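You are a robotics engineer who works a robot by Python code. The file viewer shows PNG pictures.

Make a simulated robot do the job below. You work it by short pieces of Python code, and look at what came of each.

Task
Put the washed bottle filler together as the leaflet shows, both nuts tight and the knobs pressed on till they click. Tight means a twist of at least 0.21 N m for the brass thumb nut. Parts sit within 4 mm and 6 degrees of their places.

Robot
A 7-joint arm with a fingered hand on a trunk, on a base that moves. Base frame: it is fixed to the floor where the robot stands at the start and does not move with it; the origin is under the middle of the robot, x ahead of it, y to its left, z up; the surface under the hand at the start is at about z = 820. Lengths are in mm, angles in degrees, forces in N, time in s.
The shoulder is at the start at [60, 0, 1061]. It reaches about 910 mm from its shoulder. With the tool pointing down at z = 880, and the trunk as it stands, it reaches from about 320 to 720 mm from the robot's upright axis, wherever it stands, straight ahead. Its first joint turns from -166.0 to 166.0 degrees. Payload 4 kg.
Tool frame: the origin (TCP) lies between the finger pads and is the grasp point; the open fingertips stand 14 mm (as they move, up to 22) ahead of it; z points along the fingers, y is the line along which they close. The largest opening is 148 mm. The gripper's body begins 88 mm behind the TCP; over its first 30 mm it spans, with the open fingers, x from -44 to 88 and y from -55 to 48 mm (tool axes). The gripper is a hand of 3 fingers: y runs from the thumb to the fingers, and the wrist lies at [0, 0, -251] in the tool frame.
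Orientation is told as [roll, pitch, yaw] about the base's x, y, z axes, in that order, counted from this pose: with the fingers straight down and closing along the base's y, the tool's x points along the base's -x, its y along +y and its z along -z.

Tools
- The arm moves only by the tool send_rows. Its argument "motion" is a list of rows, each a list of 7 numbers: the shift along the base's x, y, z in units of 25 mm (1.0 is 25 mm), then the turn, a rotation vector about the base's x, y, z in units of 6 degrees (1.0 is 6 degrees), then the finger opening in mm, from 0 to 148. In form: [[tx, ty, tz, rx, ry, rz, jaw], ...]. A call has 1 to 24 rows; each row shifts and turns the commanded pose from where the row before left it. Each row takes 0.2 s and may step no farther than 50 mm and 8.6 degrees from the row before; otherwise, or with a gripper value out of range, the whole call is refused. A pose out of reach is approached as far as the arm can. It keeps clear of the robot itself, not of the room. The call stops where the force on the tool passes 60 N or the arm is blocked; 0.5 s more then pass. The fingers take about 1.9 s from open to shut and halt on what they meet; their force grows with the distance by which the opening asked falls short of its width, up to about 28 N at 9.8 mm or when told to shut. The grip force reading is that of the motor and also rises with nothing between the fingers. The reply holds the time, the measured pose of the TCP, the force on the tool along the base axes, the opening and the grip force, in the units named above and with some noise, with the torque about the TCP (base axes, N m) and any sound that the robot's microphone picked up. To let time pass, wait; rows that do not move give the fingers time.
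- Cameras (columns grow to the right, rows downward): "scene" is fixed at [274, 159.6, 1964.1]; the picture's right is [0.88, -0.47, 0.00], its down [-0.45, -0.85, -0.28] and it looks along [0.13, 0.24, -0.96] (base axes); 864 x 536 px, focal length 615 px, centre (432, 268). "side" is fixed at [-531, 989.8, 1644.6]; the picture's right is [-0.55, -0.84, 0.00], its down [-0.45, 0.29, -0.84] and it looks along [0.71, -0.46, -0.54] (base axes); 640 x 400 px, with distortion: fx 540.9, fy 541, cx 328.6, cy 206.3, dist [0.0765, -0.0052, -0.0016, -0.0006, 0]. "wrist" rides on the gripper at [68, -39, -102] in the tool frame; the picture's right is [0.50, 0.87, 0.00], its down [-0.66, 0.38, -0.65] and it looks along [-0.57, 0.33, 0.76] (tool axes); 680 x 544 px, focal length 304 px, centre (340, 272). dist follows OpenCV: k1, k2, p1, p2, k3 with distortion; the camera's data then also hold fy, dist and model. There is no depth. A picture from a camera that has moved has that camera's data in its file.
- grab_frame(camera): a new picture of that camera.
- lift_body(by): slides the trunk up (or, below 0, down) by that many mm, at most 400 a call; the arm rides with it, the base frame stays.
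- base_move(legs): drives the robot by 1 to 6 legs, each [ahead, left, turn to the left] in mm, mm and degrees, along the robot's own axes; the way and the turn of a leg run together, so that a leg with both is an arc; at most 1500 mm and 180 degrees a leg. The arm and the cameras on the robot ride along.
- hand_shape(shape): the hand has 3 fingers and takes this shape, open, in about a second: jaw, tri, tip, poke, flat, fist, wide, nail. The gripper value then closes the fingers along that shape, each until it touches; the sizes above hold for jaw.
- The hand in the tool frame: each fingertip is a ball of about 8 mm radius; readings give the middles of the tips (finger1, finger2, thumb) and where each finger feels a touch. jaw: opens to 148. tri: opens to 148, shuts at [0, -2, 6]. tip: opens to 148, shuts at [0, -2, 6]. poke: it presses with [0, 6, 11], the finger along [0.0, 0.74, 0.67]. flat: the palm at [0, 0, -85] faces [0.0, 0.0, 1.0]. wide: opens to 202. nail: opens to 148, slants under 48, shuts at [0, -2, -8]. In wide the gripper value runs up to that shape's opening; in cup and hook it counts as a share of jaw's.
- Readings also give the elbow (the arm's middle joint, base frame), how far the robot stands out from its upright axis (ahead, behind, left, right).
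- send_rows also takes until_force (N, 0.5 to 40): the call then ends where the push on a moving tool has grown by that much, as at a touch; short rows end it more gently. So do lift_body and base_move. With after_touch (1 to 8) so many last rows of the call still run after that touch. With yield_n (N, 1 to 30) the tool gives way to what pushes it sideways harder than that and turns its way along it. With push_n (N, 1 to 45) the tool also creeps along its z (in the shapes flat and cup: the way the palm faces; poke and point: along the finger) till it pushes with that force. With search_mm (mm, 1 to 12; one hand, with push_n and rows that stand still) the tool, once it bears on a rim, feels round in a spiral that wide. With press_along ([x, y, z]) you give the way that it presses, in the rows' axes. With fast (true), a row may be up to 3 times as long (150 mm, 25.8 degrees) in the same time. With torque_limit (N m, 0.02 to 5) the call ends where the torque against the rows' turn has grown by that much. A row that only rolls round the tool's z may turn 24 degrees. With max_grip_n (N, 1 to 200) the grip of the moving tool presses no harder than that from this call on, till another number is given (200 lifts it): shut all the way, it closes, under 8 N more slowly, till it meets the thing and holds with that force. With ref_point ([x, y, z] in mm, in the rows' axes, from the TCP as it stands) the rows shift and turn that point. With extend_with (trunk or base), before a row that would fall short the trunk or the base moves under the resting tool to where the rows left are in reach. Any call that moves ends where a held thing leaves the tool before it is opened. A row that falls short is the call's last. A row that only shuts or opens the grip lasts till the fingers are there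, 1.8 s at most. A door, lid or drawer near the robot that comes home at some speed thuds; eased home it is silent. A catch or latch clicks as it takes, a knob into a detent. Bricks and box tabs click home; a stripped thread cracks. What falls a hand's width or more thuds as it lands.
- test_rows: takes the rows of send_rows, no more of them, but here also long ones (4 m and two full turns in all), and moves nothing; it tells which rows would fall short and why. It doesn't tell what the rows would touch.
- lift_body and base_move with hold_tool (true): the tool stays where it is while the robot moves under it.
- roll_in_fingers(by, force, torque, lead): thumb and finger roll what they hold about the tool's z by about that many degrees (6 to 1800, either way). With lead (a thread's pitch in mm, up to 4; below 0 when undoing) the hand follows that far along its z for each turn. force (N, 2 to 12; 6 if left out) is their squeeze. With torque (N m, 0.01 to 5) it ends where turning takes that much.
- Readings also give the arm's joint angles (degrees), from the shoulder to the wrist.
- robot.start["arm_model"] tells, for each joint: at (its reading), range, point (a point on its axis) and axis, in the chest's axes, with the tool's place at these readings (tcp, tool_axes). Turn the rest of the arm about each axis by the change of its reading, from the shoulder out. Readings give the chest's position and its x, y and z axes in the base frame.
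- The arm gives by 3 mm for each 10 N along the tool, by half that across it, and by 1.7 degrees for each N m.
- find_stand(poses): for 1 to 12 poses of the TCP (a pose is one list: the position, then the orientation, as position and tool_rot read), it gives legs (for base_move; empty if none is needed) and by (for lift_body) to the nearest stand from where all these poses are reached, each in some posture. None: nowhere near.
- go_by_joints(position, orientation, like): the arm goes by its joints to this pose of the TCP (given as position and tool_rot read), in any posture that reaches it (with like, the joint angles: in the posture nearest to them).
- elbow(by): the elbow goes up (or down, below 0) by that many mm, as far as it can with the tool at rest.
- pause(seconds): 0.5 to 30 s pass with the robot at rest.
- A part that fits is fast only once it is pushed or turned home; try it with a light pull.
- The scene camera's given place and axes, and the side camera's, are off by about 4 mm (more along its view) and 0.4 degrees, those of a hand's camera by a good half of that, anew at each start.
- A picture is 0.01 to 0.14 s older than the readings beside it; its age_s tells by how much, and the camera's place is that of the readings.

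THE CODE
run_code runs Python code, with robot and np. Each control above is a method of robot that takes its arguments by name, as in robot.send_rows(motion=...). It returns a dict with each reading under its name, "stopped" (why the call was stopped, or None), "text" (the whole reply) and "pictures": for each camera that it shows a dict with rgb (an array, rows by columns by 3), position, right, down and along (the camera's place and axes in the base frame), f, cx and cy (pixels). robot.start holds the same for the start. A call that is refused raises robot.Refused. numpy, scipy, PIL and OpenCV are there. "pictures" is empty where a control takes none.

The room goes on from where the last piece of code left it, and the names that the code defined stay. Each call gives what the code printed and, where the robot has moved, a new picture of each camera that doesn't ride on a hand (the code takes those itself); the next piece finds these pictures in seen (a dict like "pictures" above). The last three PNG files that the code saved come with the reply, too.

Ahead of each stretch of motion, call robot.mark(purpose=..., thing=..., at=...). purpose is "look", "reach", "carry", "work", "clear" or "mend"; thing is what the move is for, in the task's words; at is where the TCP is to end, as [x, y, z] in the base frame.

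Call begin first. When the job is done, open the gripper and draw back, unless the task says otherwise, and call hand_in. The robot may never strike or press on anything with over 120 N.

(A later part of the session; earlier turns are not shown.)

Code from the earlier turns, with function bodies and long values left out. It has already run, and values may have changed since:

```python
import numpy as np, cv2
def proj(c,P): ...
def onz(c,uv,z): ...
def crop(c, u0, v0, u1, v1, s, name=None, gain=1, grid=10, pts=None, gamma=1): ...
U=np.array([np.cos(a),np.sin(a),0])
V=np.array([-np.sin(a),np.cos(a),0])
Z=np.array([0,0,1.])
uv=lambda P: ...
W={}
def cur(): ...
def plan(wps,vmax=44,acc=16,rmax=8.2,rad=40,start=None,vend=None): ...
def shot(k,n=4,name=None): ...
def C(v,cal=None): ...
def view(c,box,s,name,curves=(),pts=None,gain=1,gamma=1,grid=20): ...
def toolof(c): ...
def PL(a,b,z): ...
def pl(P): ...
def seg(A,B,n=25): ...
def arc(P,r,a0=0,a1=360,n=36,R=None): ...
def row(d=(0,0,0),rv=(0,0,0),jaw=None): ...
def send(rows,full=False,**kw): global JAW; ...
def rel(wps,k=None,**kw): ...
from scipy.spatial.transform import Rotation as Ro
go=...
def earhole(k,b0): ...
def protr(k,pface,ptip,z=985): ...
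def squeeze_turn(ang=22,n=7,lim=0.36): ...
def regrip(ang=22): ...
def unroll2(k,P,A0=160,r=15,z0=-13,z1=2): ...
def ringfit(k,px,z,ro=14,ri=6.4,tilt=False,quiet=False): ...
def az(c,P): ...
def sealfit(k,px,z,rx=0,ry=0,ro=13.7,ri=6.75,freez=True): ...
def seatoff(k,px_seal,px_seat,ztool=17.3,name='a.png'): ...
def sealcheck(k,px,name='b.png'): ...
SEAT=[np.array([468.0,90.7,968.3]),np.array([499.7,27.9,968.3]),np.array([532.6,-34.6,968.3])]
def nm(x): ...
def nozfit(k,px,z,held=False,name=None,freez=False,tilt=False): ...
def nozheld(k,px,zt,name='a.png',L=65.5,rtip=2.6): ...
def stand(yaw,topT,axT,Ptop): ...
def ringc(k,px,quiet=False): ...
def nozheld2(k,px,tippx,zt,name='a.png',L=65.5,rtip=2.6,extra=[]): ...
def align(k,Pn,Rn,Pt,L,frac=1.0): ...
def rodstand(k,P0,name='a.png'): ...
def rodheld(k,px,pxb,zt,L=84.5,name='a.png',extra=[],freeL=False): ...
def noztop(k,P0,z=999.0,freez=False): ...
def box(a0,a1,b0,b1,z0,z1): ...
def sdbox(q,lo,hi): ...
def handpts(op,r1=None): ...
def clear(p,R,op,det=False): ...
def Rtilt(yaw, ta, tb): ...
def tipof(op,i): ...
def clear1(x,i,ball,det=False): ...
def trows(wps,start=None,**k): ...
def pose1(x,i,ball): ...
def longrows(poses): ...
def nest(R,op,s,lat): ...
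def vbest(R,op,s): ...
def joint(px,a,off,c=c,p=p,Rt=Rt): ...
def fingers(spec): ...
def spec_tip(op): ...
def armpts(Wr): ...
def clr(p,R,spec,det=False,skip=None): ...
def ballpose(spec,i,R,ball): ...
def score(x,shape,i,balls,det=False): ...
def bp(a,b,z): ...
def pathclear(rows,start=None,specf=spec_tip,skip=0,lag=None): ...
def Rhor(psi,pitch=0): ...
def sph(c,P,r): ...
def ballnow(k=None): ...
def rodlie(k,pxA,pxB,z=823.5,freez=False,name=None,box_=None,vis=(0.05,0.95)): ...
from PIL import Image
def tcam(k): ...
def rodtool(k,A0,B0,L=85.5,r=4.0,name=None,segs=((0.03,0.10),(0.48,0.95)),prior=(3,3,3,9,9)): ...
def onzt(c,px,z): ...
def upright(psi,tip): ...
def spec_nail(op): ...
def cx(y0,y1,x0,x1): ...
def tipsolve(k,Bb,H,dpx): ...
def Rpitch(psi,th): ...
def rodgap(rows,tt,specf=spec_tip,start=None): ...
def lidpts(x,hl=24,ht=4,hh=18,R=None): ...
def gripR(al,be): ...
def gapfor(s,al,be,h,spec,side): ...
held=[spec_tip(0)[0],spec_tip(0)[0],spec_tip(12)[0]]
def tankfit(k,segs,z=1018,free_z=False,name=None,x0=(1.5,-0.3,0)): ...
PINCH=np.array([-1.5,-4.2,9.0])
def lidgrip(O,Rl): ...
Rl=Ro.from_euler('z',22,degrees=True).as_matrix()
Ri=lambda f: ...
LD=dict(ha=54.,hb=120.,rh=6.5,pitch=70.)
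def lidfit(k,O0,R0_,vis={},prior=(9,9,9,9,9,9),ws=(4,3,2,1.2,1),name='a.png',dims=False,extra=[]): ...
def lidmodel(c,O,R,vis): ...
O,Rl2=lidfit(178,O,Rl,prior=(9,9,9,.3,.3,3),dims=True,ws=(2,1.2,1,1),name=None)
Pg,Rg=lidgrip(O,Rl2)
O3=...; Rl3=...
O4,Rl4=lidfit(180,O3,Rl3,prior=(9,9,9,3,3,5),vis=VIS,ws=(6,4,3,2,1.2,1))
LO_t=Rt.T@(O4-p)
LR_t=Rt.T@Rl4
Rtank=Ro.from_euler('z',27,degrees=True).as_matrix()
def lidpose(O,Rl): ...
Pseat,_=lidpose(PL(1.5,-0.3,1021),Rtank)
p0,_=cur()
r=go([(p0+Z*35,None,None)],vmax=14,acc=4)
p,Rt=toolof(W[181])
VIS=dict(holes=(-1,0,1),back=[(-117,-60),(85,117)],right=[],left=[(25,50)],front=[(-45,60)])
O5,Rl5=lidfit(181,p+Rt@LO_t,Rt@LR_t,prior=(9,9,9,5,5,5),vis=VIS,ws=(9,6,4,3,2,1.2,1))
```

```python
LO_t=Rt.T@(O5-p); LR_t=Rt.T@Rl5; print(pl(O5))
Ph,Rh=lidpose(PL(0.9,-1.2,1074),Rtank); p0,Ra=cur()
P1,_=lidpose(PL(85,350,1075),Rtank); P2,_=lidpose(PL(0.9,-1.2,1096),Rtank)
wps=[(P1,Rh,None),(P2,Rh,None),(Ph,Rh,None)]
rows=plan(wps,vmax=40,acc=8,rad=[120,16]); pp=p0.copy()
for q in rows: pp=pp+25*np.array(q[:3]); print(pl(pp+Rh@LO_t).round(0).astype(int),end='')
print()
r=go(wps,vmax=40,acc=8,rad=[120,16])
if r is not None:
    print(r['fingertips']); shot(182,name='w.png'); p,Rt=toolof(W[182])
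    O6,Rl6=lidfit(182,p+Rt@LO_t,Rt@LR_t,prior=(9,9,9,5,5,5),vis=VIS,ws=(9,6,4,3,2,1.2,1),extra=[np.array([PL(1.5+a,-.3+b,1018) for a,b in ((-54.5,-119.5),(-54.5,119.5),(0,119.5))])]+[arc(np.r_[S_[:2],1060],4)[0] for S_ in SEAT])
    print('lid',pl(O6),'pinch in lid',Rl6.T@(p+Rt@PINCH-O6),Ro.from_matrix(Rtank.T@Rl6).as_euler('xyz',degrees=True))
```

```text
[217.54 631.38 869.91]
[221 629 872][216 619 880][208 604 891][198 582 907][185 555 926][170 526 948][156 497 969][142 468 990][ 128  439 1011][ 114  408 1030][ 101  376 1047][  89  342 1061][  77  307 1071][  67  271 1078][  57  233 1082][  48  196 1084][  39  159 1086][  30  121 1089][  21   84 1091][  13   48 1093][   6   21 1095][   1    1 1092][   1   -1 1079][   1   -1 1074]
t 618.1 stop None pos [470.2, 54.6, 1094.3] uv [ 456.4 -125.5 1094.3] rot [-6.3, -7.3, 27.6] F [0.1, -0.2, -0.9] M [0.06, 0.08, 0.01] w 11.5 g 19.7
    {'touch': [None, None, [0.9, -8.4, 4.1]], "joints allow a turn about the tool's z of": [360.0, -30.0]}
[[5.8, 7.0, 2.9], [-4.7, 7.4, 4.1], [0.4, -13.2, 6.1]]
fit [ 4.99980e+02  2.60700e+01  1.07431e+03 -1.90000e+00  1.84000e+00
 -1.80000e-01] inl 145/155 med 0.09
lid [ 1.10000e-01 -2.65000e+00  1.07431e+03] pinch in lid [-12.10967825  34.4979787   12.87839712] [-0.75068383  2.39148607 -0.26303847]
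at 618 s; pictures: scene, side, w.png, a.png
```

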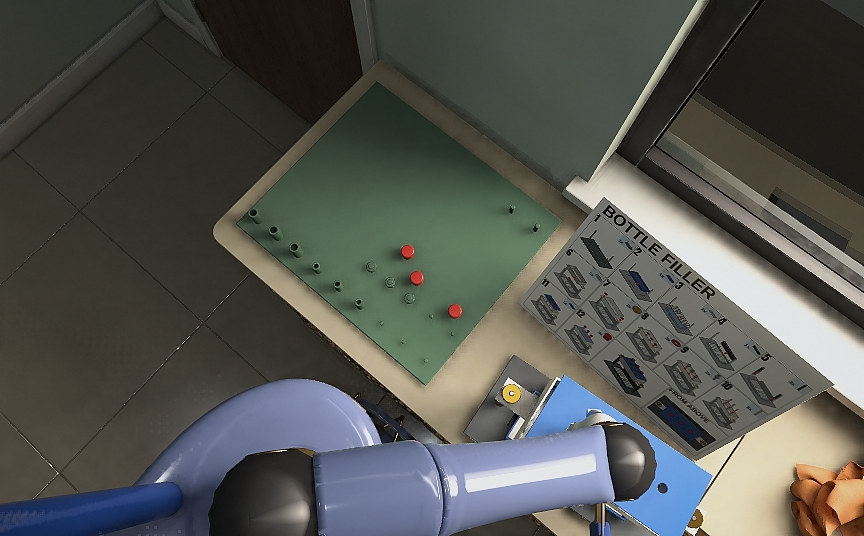

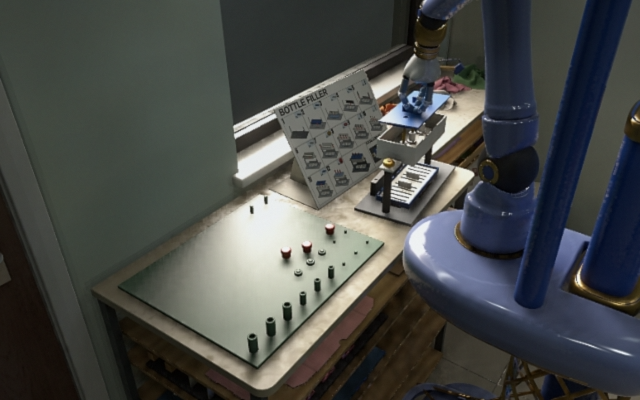

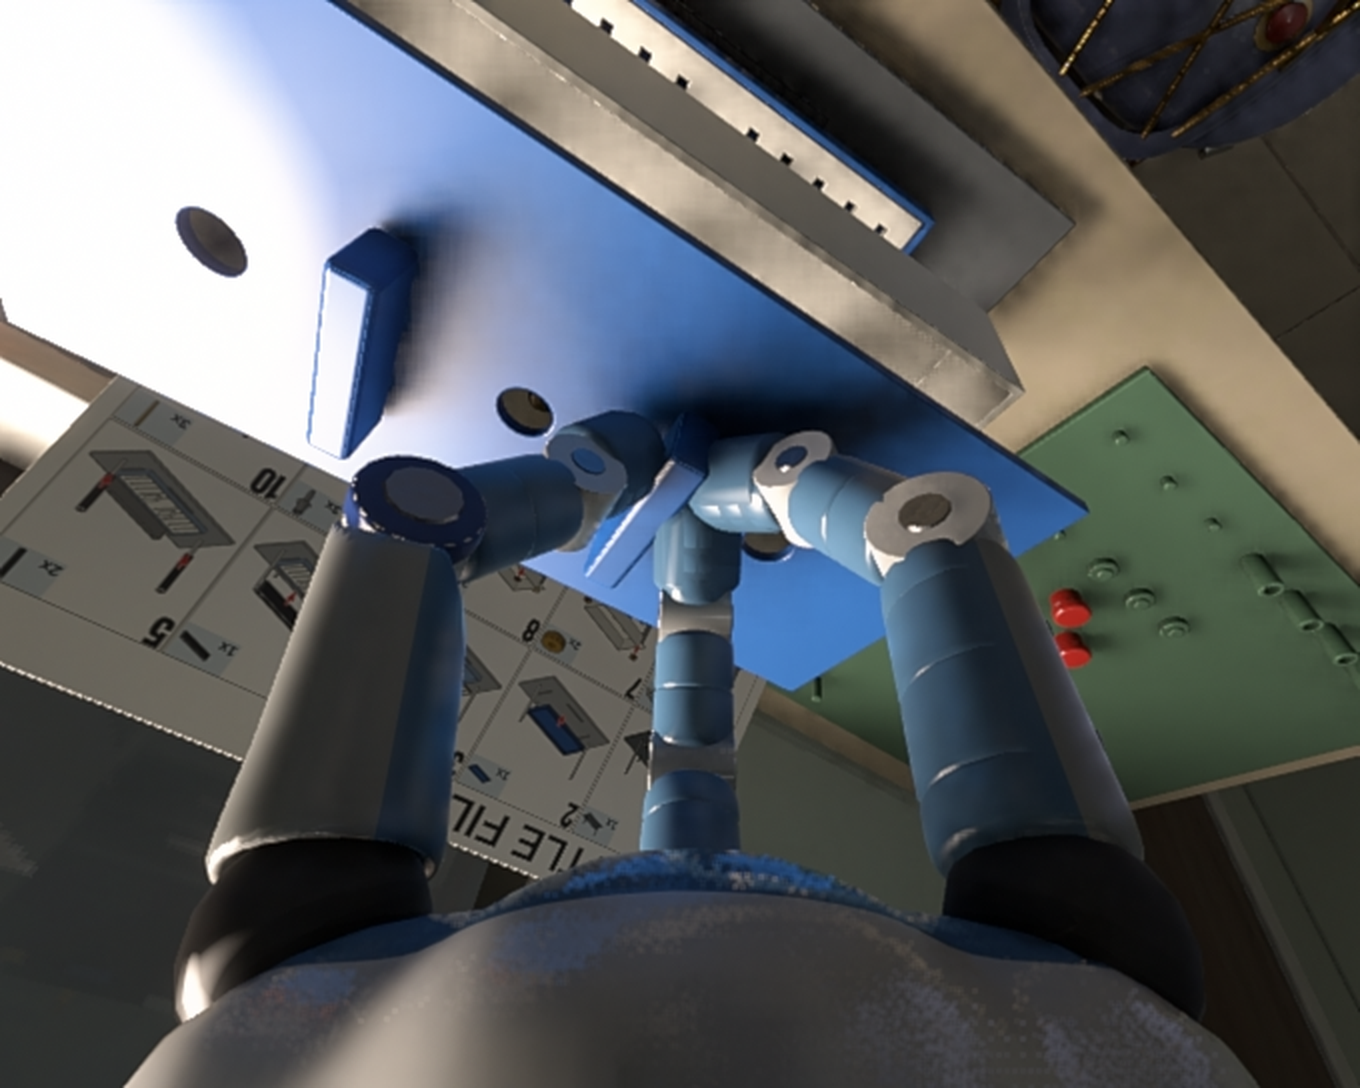

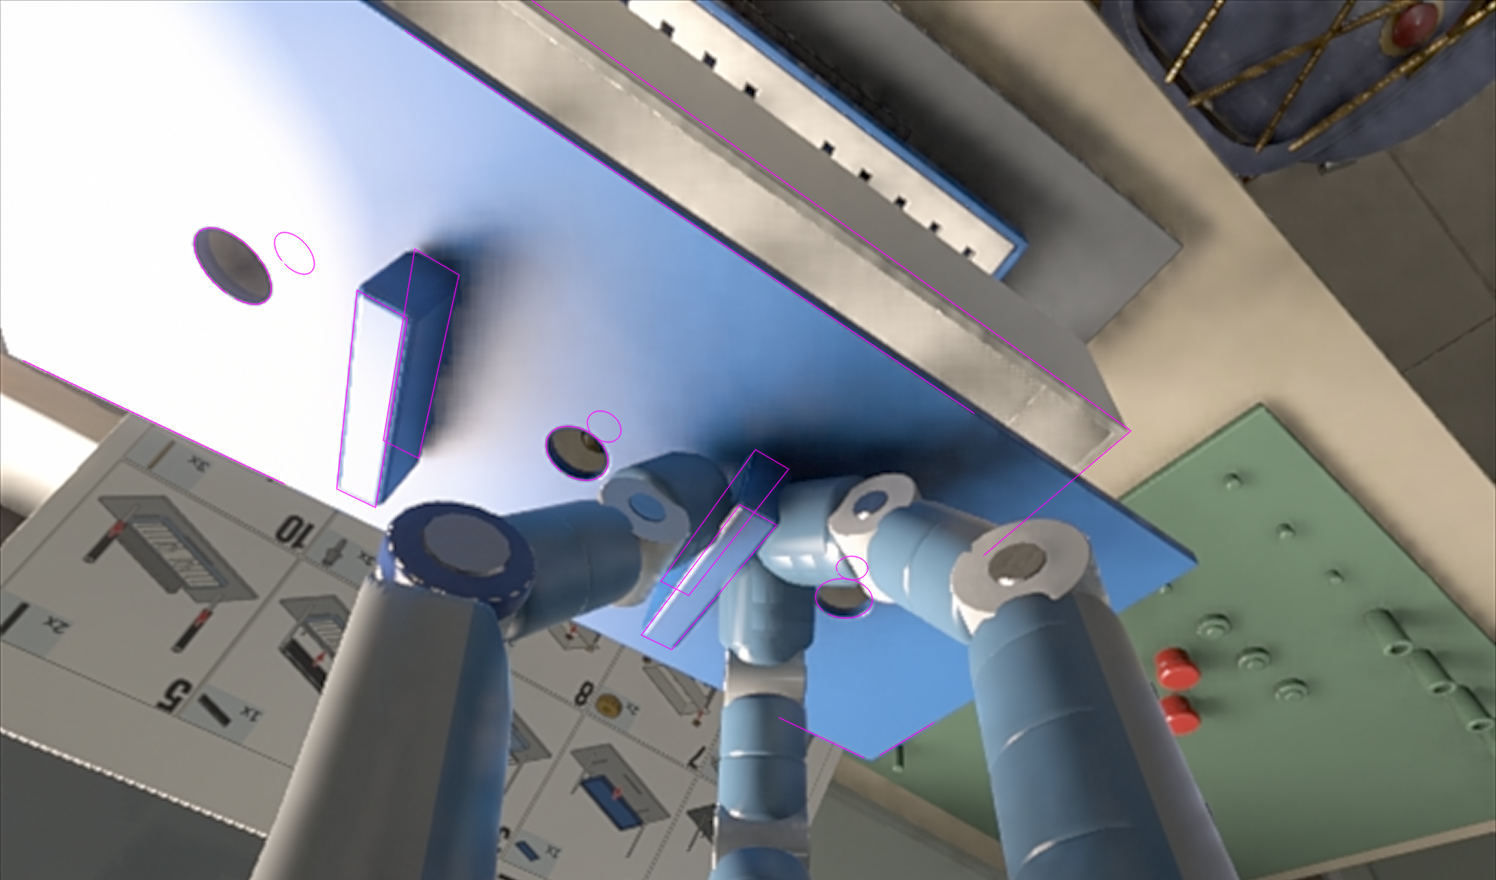

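```python
xt=tankfit(182,[(-54.5,-20,-54.5,115,40),(-52,-20,-52,115,40),(-52,119.5,-35,119.5,12),(-50,117,-35,117,10)])
c=C(182)
def tk(x,a,b,z=None): t=np.radians(x[2]); return PL(x[0]+a*np.cos(t)-b*np.sin(t),x[1]+a*np.sin(t)+b*np.cos(t),x[3] if z is None else z)
a=view(c,(440,160,525,225),8,None,[np.array([tk(xt,-54.5,60),tk(xt,-54.5,119.5),tk(xt,-30,119.5)]),np.array([tk(xt,-52,60),tk(xt,-52,117),tk(xt,-30,117)])],gamma=0.8,grid=10)
b=view(c,(240,175,292,227),10,None,[arc(tk(xt,1,-.8,z),4)[0] for z in (1060,1063)],gamma=0.45,grid=10)
Image.fromarray(np.hstack([a,b])).save('a.png')
# rod top heights from two earlier views
for k in (152,175,177):
    cc=C(k); print(k,cc['position'].round(0),[proj(cc,[np.r_[S_[:2],1060]])[0].round(1) for S_ in SEAT])
Image.fromarray(np.hstack([crop(C(152),160,110,400,290,4,None,grid=20),crop(C(175),260,220,360,400,4,None,grid=20)])).save('b.png')
```

```text
fit [ 2.720e+00 -3.800e-01  1.900e-01  1.018e+03] inl 86/102 med 0.19
152 [ 438.  -22. 1159.] [array([495. , 294.1]), array([342.1, 263.5]), array([167.1, 230. ])]
175 [ 406.  148. 1191.] [array([342.4, 227.3]), array([308.6, 314.8]), array([288.1, 370.4])]
177 [ 407.  145. 1157.] [array([348.3, 265. ]), array([307.8, 356.3]), array([285. , 410.2])]
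at 618 s; pictures: a.png, b.png
```

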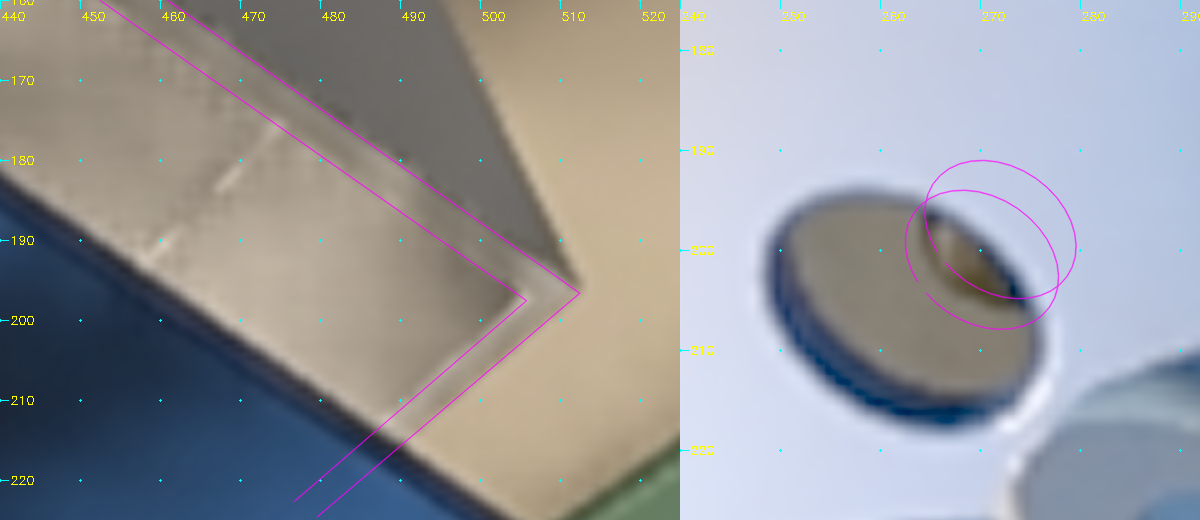

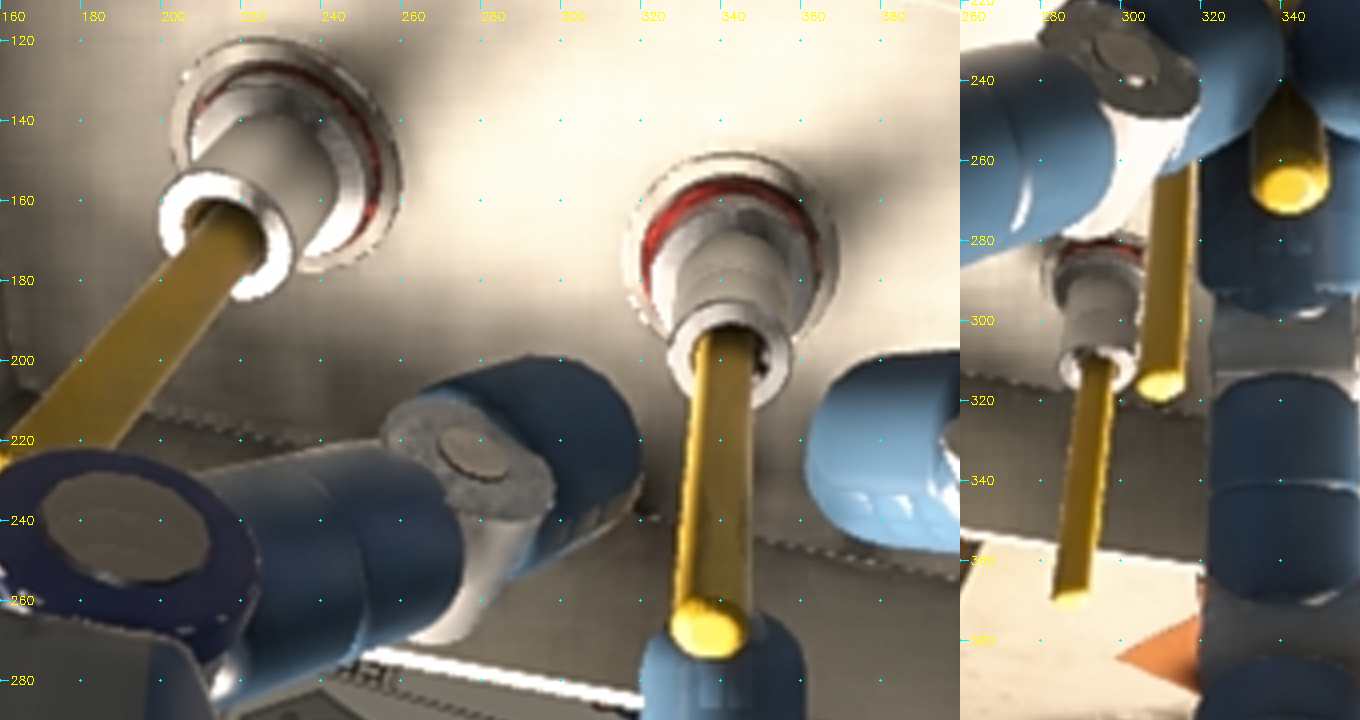

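```python
p,Rt=toolof(W[182]); LO_t=Rt.T@(O6-p); LR_t=Rt.T@Rl6
Rk=Ro.from_euler('z',27+xt[2],degrees=True).as_matrix()
P1,R1=lidpose(tk(xt,-0.5,-0.9,1070),Rk); P2,_=lidpose(tk(xt,-0.5,-0.9,1065),Rk)
r=rel([(P1,R1,None),(P2,R1,None)],182,vmax=5,acc=2.5,rad=2)
def lidlook(k,name='a.png',segs=[(-54.5,-20,-54.5,115,40),(-52,-20,-52,115,40),(-52,119.5,-40,119.5,10),(-50,117,-40,117,8)],vis=None):
    shot(k); p,Rt=toolof(W[k]); c=C(k)
    O,Rl_=lidfit(k,p+Rt@LO_t,Rt@LR_t,prior=(9,9,9,5,5,5),vis=vis or VIS,ws=(5,3,2,1.2,1),name=None)
    x=tankfit(k,segs,x0=xt[:3]); Rk=Ro.from_euler('z',27+x[2],degrees=True).as_matrix()
    print('lid in tank',Rk.T@(O-tk(x,0,0)),Ro.from_matrix(Rk.T@Rl_).as_euler('xyz',degrees=True),'pinch',Rl_.T@(p+Rt@PINCH-O))
    cu=[q[1][0] for q in lidmodel(c,O,Rl_,vis or VIS)]+[np.array([tk(x,-54.5,-40),tk(x,-54.5,119.5),tk(x,-30,119.5)])]
    view(c,(0,0,600,380),2.4,name,cu,grid=0,gamma=0.7)
    return O,Rl_,x
O7,Rl7,x7=lidlook(183); c=C(183)
Image.fromarray(np.hstack([crop(c,q[0]-26,q[1]-26,q[0]+26,q[1]+26,8,None,gamma=0.5,grid=0) for q in proj(c,[O7+Rl7@np.array([0,b,0]) for b in (-70,0,70)]).round().astype(int)])).save('b.png')
```

```text
t 619.2 stop None pos [470.6, 56.0, 1085.1] uv [ 457.3 -124.4 1085.1] rot [-5.3, -9.8, 27.9] F [-0.1, -1.0, -0.6] M [-0.01, 0.04, -0.04] w 11.5 g 19.8
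    {'touch': [None, None, [0.0, -9.0, 4.6]], "joints allow a turn about the tool's z of": [360.0, -30.0]}
fit [ 5.00930e+02  2.85000e+01  1.06417e+03 -2.00000e-02  4.00000e-02
 -1.40000e-01] inl 144/155 med 0.10
fit [ 1.890e+00 -9.000e-01  2.600e-01  1.018e+03] inl 75/98 med 0.22
lid in tank [ 1.63563327e-01 -1.04364563e-02  4.61676624e+01] [ 0.11313373 -0.13142808 -0.25871735] pinch [-12.14153451  34.53044262  12.92507782]
at 619 s; pictures: scene, side, a.png, b.png
```

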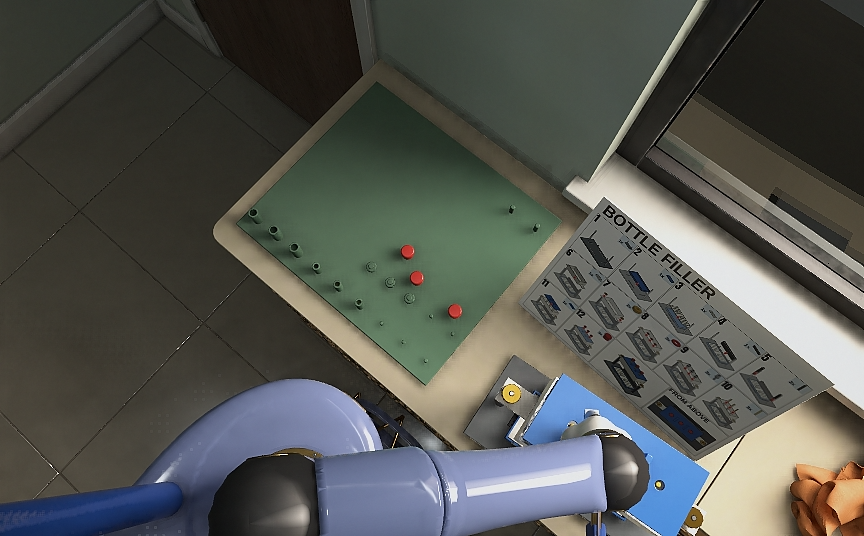

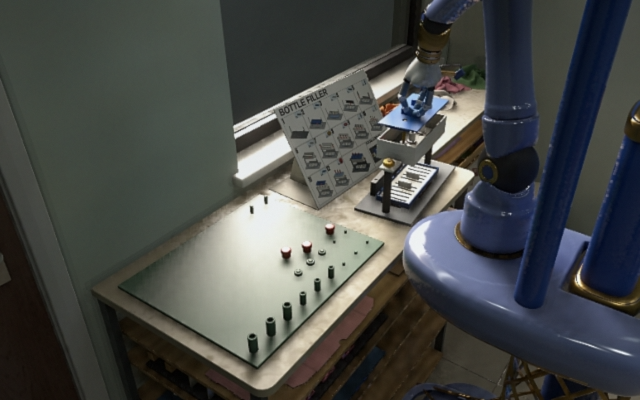

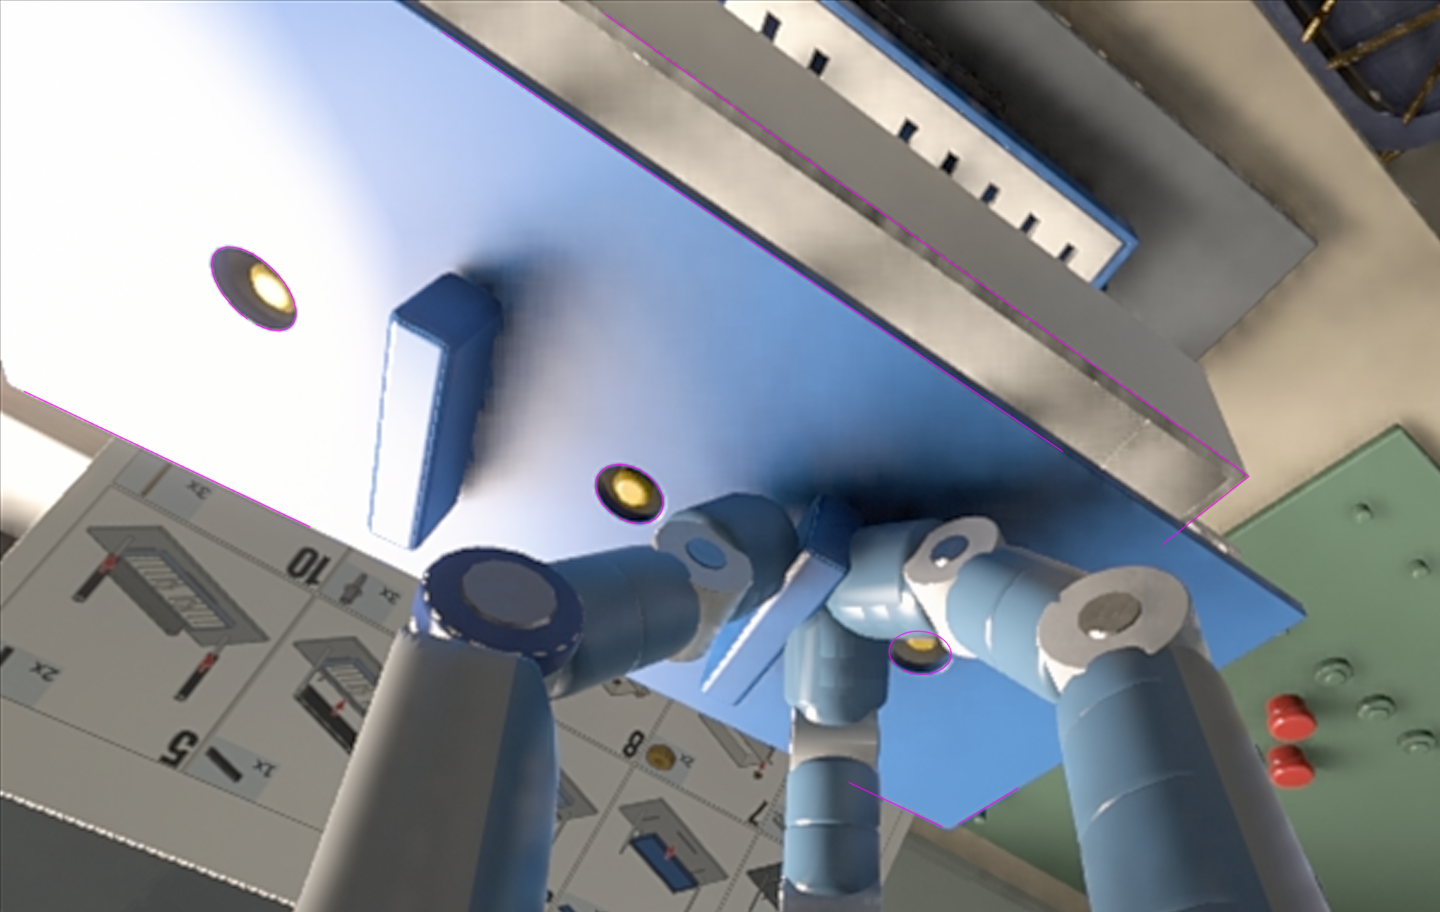

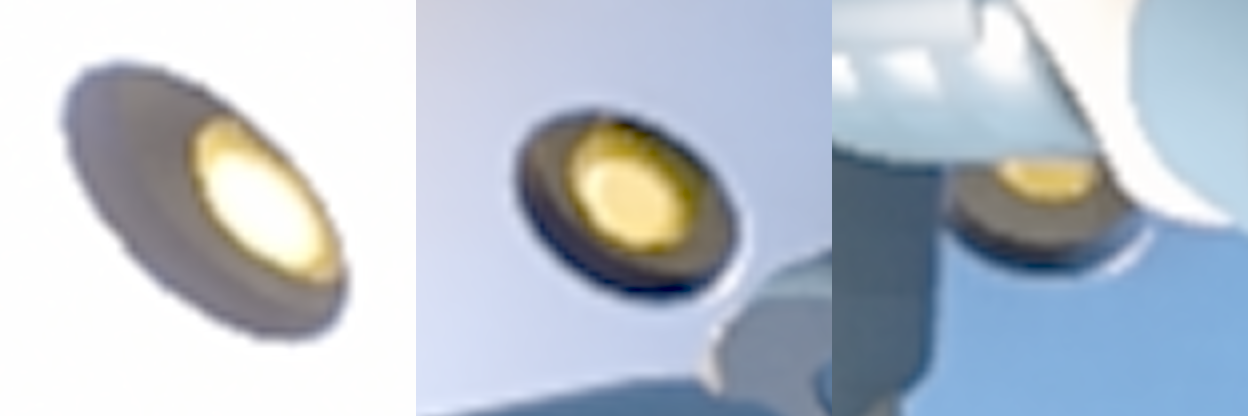

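```python
p,Rt=toolof(W[183]); LO_t=Rt.T@(O7-p); LR_t=Rt.T@Rl7
tops=[Rl7.T@(onz(c,px,1060.5)-O7) for px in ((112.3,119.8),(262.6,204.3),(384.5,266.8))]; print(np.round(tops,1))
def lidgap(spec):
    F=fingers(spec); Q=((F[:,:3]+[-1.5,0.3,3])-LO_t)@LR_t
    return [round(float((np.hypot(np.hypot(Q[:,0]-t[0],Q[:,1]-t[1]),np.maximum(Q[:,2]-39.5,0))-F[:,3]-4).min()),1) for t in tops],(Q[:,2]-F[:,3]).min().round(1)
print(lidgap(held),lidgap(spec_tip(20)),lidgap(spec_tip(24)))
off=np.array(tops)[:,:2]-np.array([[0,-70],[0,0],[0,70]])
if np.linalg.norm(off,axis=1).max()<3.6:
    r=send([row((0,0,-2)),row((0,0,-2.5)),row((0,0,-3.5))]+[row((0,0,-5))]*4+[row((0,0,-3))],until_force=2.5)
    VIS2=dict(VIS); VIS2['holes']=()
    O8,Rl8,x8=lidlook(184,vis=dict(VIS,holes=(-1,)))
```

```text
[[  0.8 -69.8  -3.5]
 [  2.   -0.5  -3.7]
 [ -0.5  70.1  -3.8]]
([58.0, 6.1, 2.6], np.float64(3.0)) ([55.9, 5.2, 5.1], np.float64(1.0)) ([54.9, 4.9, 6.0], np.float64(0.6))
t 621.2 stop None pos [470.3, 55.8, 1054.9] uv [ 457.  -124.4 1054.9] rot [-5.3, -9.8, 27.9] F [0.2, -0.4, -1.3] M [0.08, 0.01, -0.02] w 11.5 g 20.0
    {'touch': [None, None, [0.2, -8.8, 5.3]], "joints allow a turn about the tool's z of": [360.0, -30.0]}
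fit [ 5.00390e+02  2.77600e+01  1.03415e+03 -1.60000e-01  1.20000e-01
 -1.20000e-01] inl 89/95 med 0.08
fit [ 1.510e+00 -5.400e-01  1.700e-01  1.018e+03] inl 87/98 med 0.13
lid in tank [-0.26885803 -0.77775591 16.15195007] [-0.0478807   0.09860226 -0.31034859] pinch [-12.12410136  34.20935141  12.77781733]
at 621 s; pictures: scene, side, a.png
```

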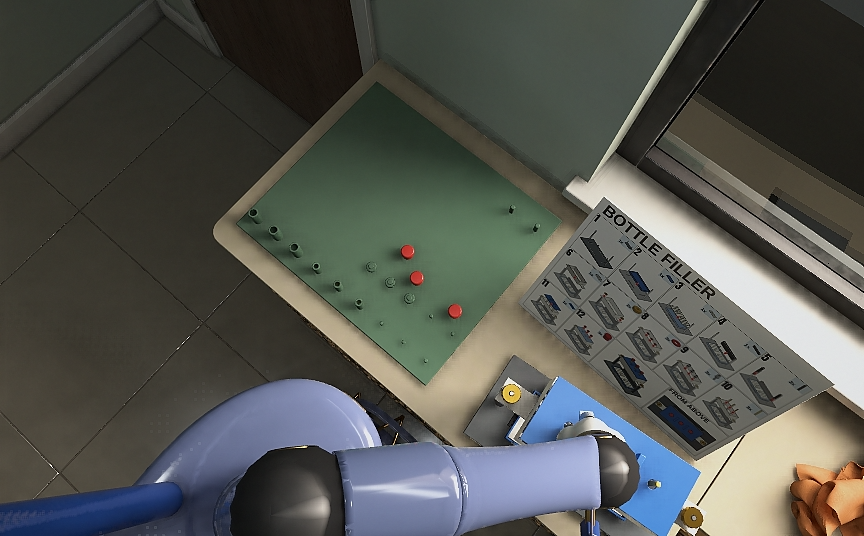

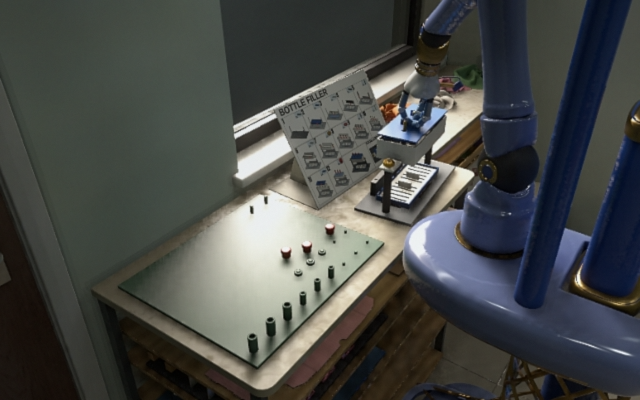

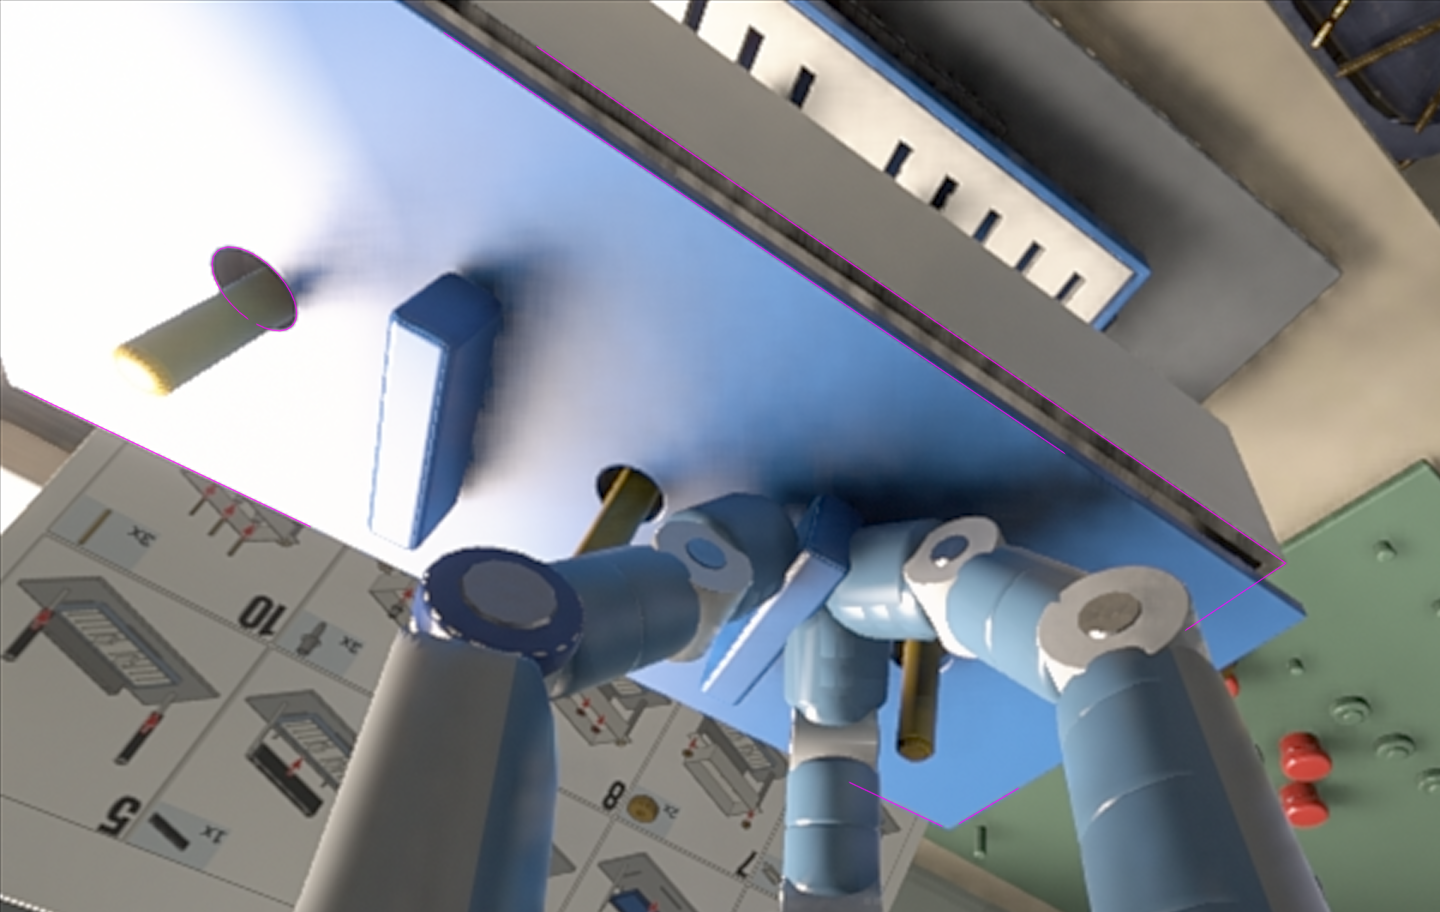

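```python
p,Rt=toolof(W[184]); LO_t=Rt.T@(O8-p); LR_t=Rt.T@Rl8
Rk=Ro.from_euler('z',27+x8[2],degrees=True).as_matrix(); P1,R1=lidpose(tk(x8,0,0,O8[2]),Rk)
d=P1-p; rv=np.degrees(Ro.from_matrix(R1@Rt.T).as_rotvec()); print(d,rv)
r=send([row(d+[0,0,-2.5],rv),row((0,0,-2.5)),row((0,0,-2)),row((0,0,-2)),row((0,0,-2)),row((0,0,-1.5)),row((0,0,-1.5)),row((0,0,-1.5)),row((0,0,-1.5))],until_force=4)
O9,Rl9,x9=lidlook(185,vis=dict(VIS,holes=(-1,)),segs=[(-54.5,-20,-54.5,115,40)])
```

```text
[-0.29189977  0.61321977  0.00666703] [ 0.08744189 -0.06609773  0.3103073 ]
t 623.2 stop stopped in row 8: the force on the tool changed by as much as was asked; the commanded pose now lies on the row's line, as far along as the tool got pos [469.9, 57.2, 1043.4] uv [ 457.1 -123.  1043.4] rot [-5.3, -9.8, 28.5] F [-0.7, -0.3, -0.6] M [0.04, 0.05, -0.01] w 11.6 g 19.7
    {'touch': [None, None, [0.0, -9.5, 4.7]], "joints allow a turn about the tool's z of": [360.0, -30.0], 'stopped in row 8': "the force on the tool changed by as much as was asked; the commanded pose now lies on the row's line, as far along as the tool got"}
fit [ 5.02520e+02  2.73400e+01  1.02059e+03  1.44000e+00 -8.90000e-01
  1.24000e+00] inl 57/95 med 0.16
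fit [ 2.250e+00 -3.800e-01  2.600e-01  1.018e+03] inl 44/40 med 0.06
lid in tank [ 0.69090455 -2.28582744  2.5902351 ] [ 0.83598889 -1.26469349  1.32280375] pinch [-11.7747975   36.54219542  14.1276316 ]
at 623 s; pictures: scene, side, a.png
```

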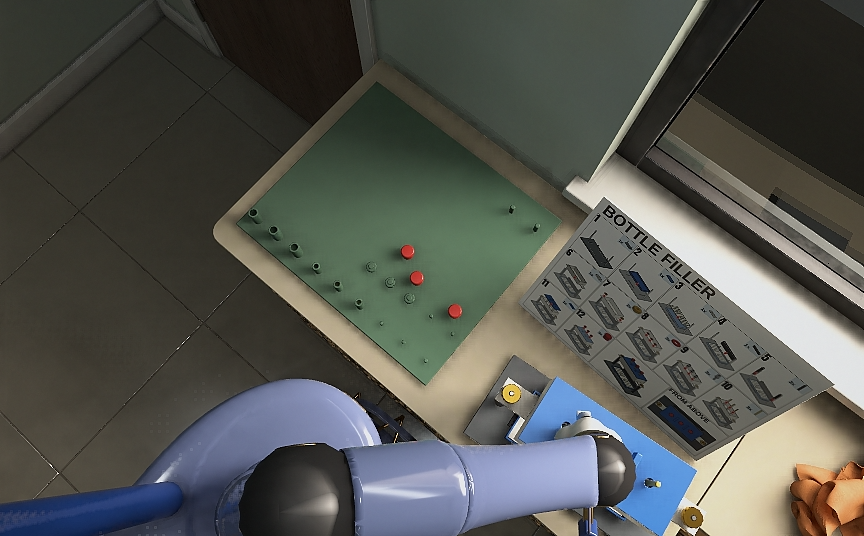

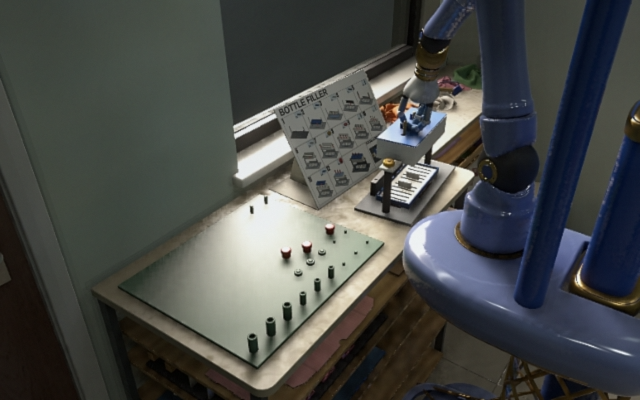

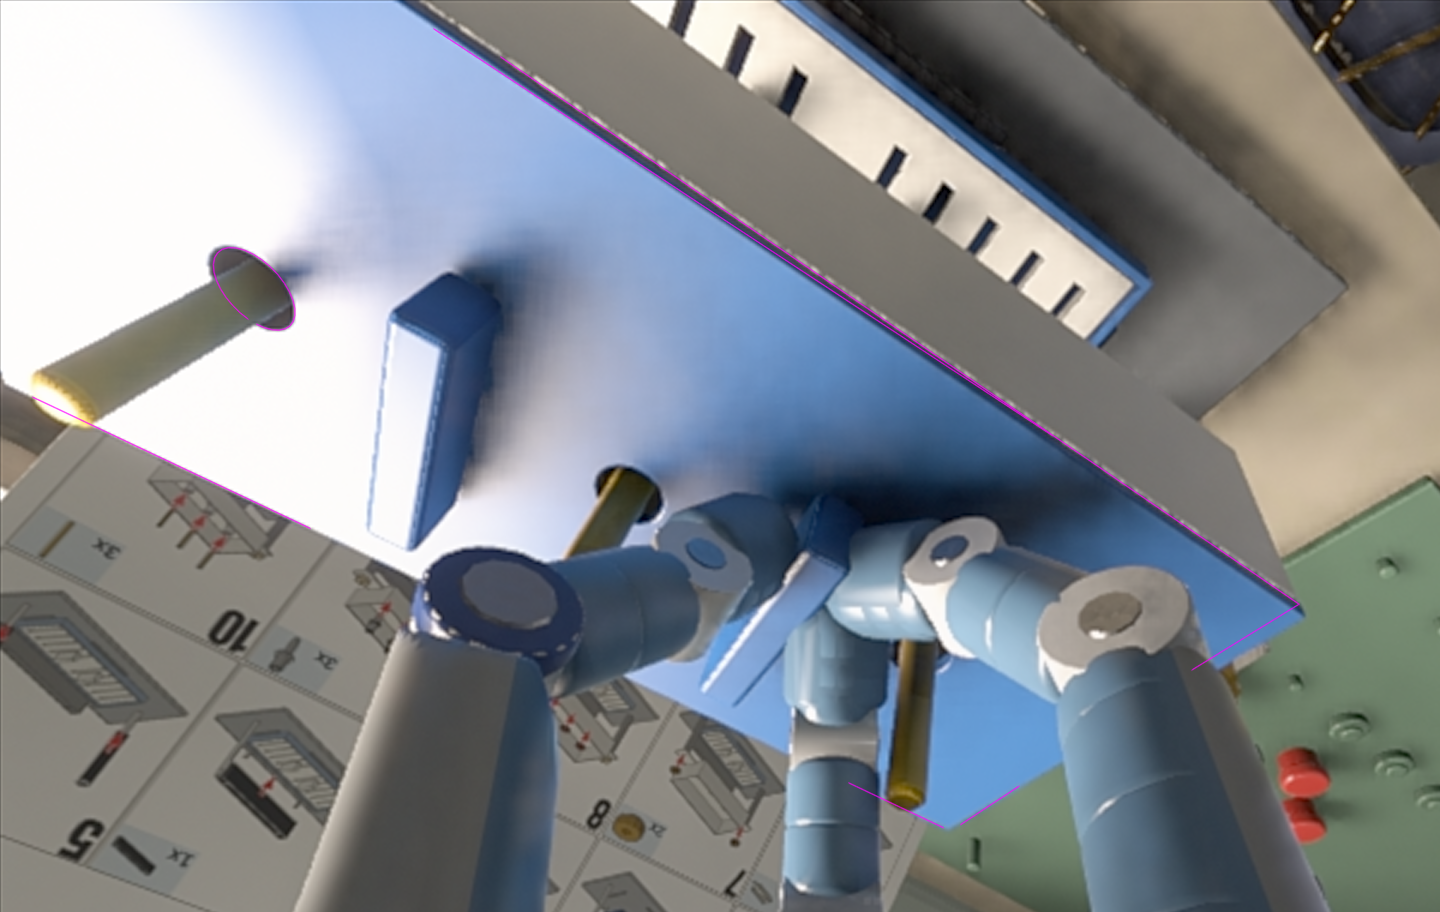

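```python
robot.mark(purpose='clear',thing='lid',at=[float(x) for x in cur()[0]+Z*55])
r=send([row(jaw=20)]); print(r['fingertips'],r.get('touch'))
shot(186)
a=crop(C(171),410,290,490,415,8,None,gamma=0.6,grid=10); b=crop(C(167),385,305,455,430,8,None,gamma=0.6,grid=10)
Image.fromarray(np.hstack([a,b])).save('a.png')
crop(C(186),0,0,600,380,2.4,'b.png',gamma=0.7,grid=0)
crop(C(177),490,160,570,230,12,'c.png',gamma=0.6,grid=0);
```

```text
t 624.4 stop None pos [469.0, 56.9, 1042.5] uv [ 456.2 -122.9 1042.5] rot [-5.3, -9.8, 28.5] F [0.0, 1.2, 0.3] M [-0.01, 0.0, -0.03] w 19.2 g 0.1
    {'mean force': [-0.16, 0.52, 0.22], "joints allow a turn about the tool's z of": [360.0, -30.0]}
[[7.5, 8.1, 3.7], [-9.9, 8.6, 3.7], [0.8, -18.0, 4.7]] None
at 624 s; pictures: scene, side, a.png, b.png, c.png
```

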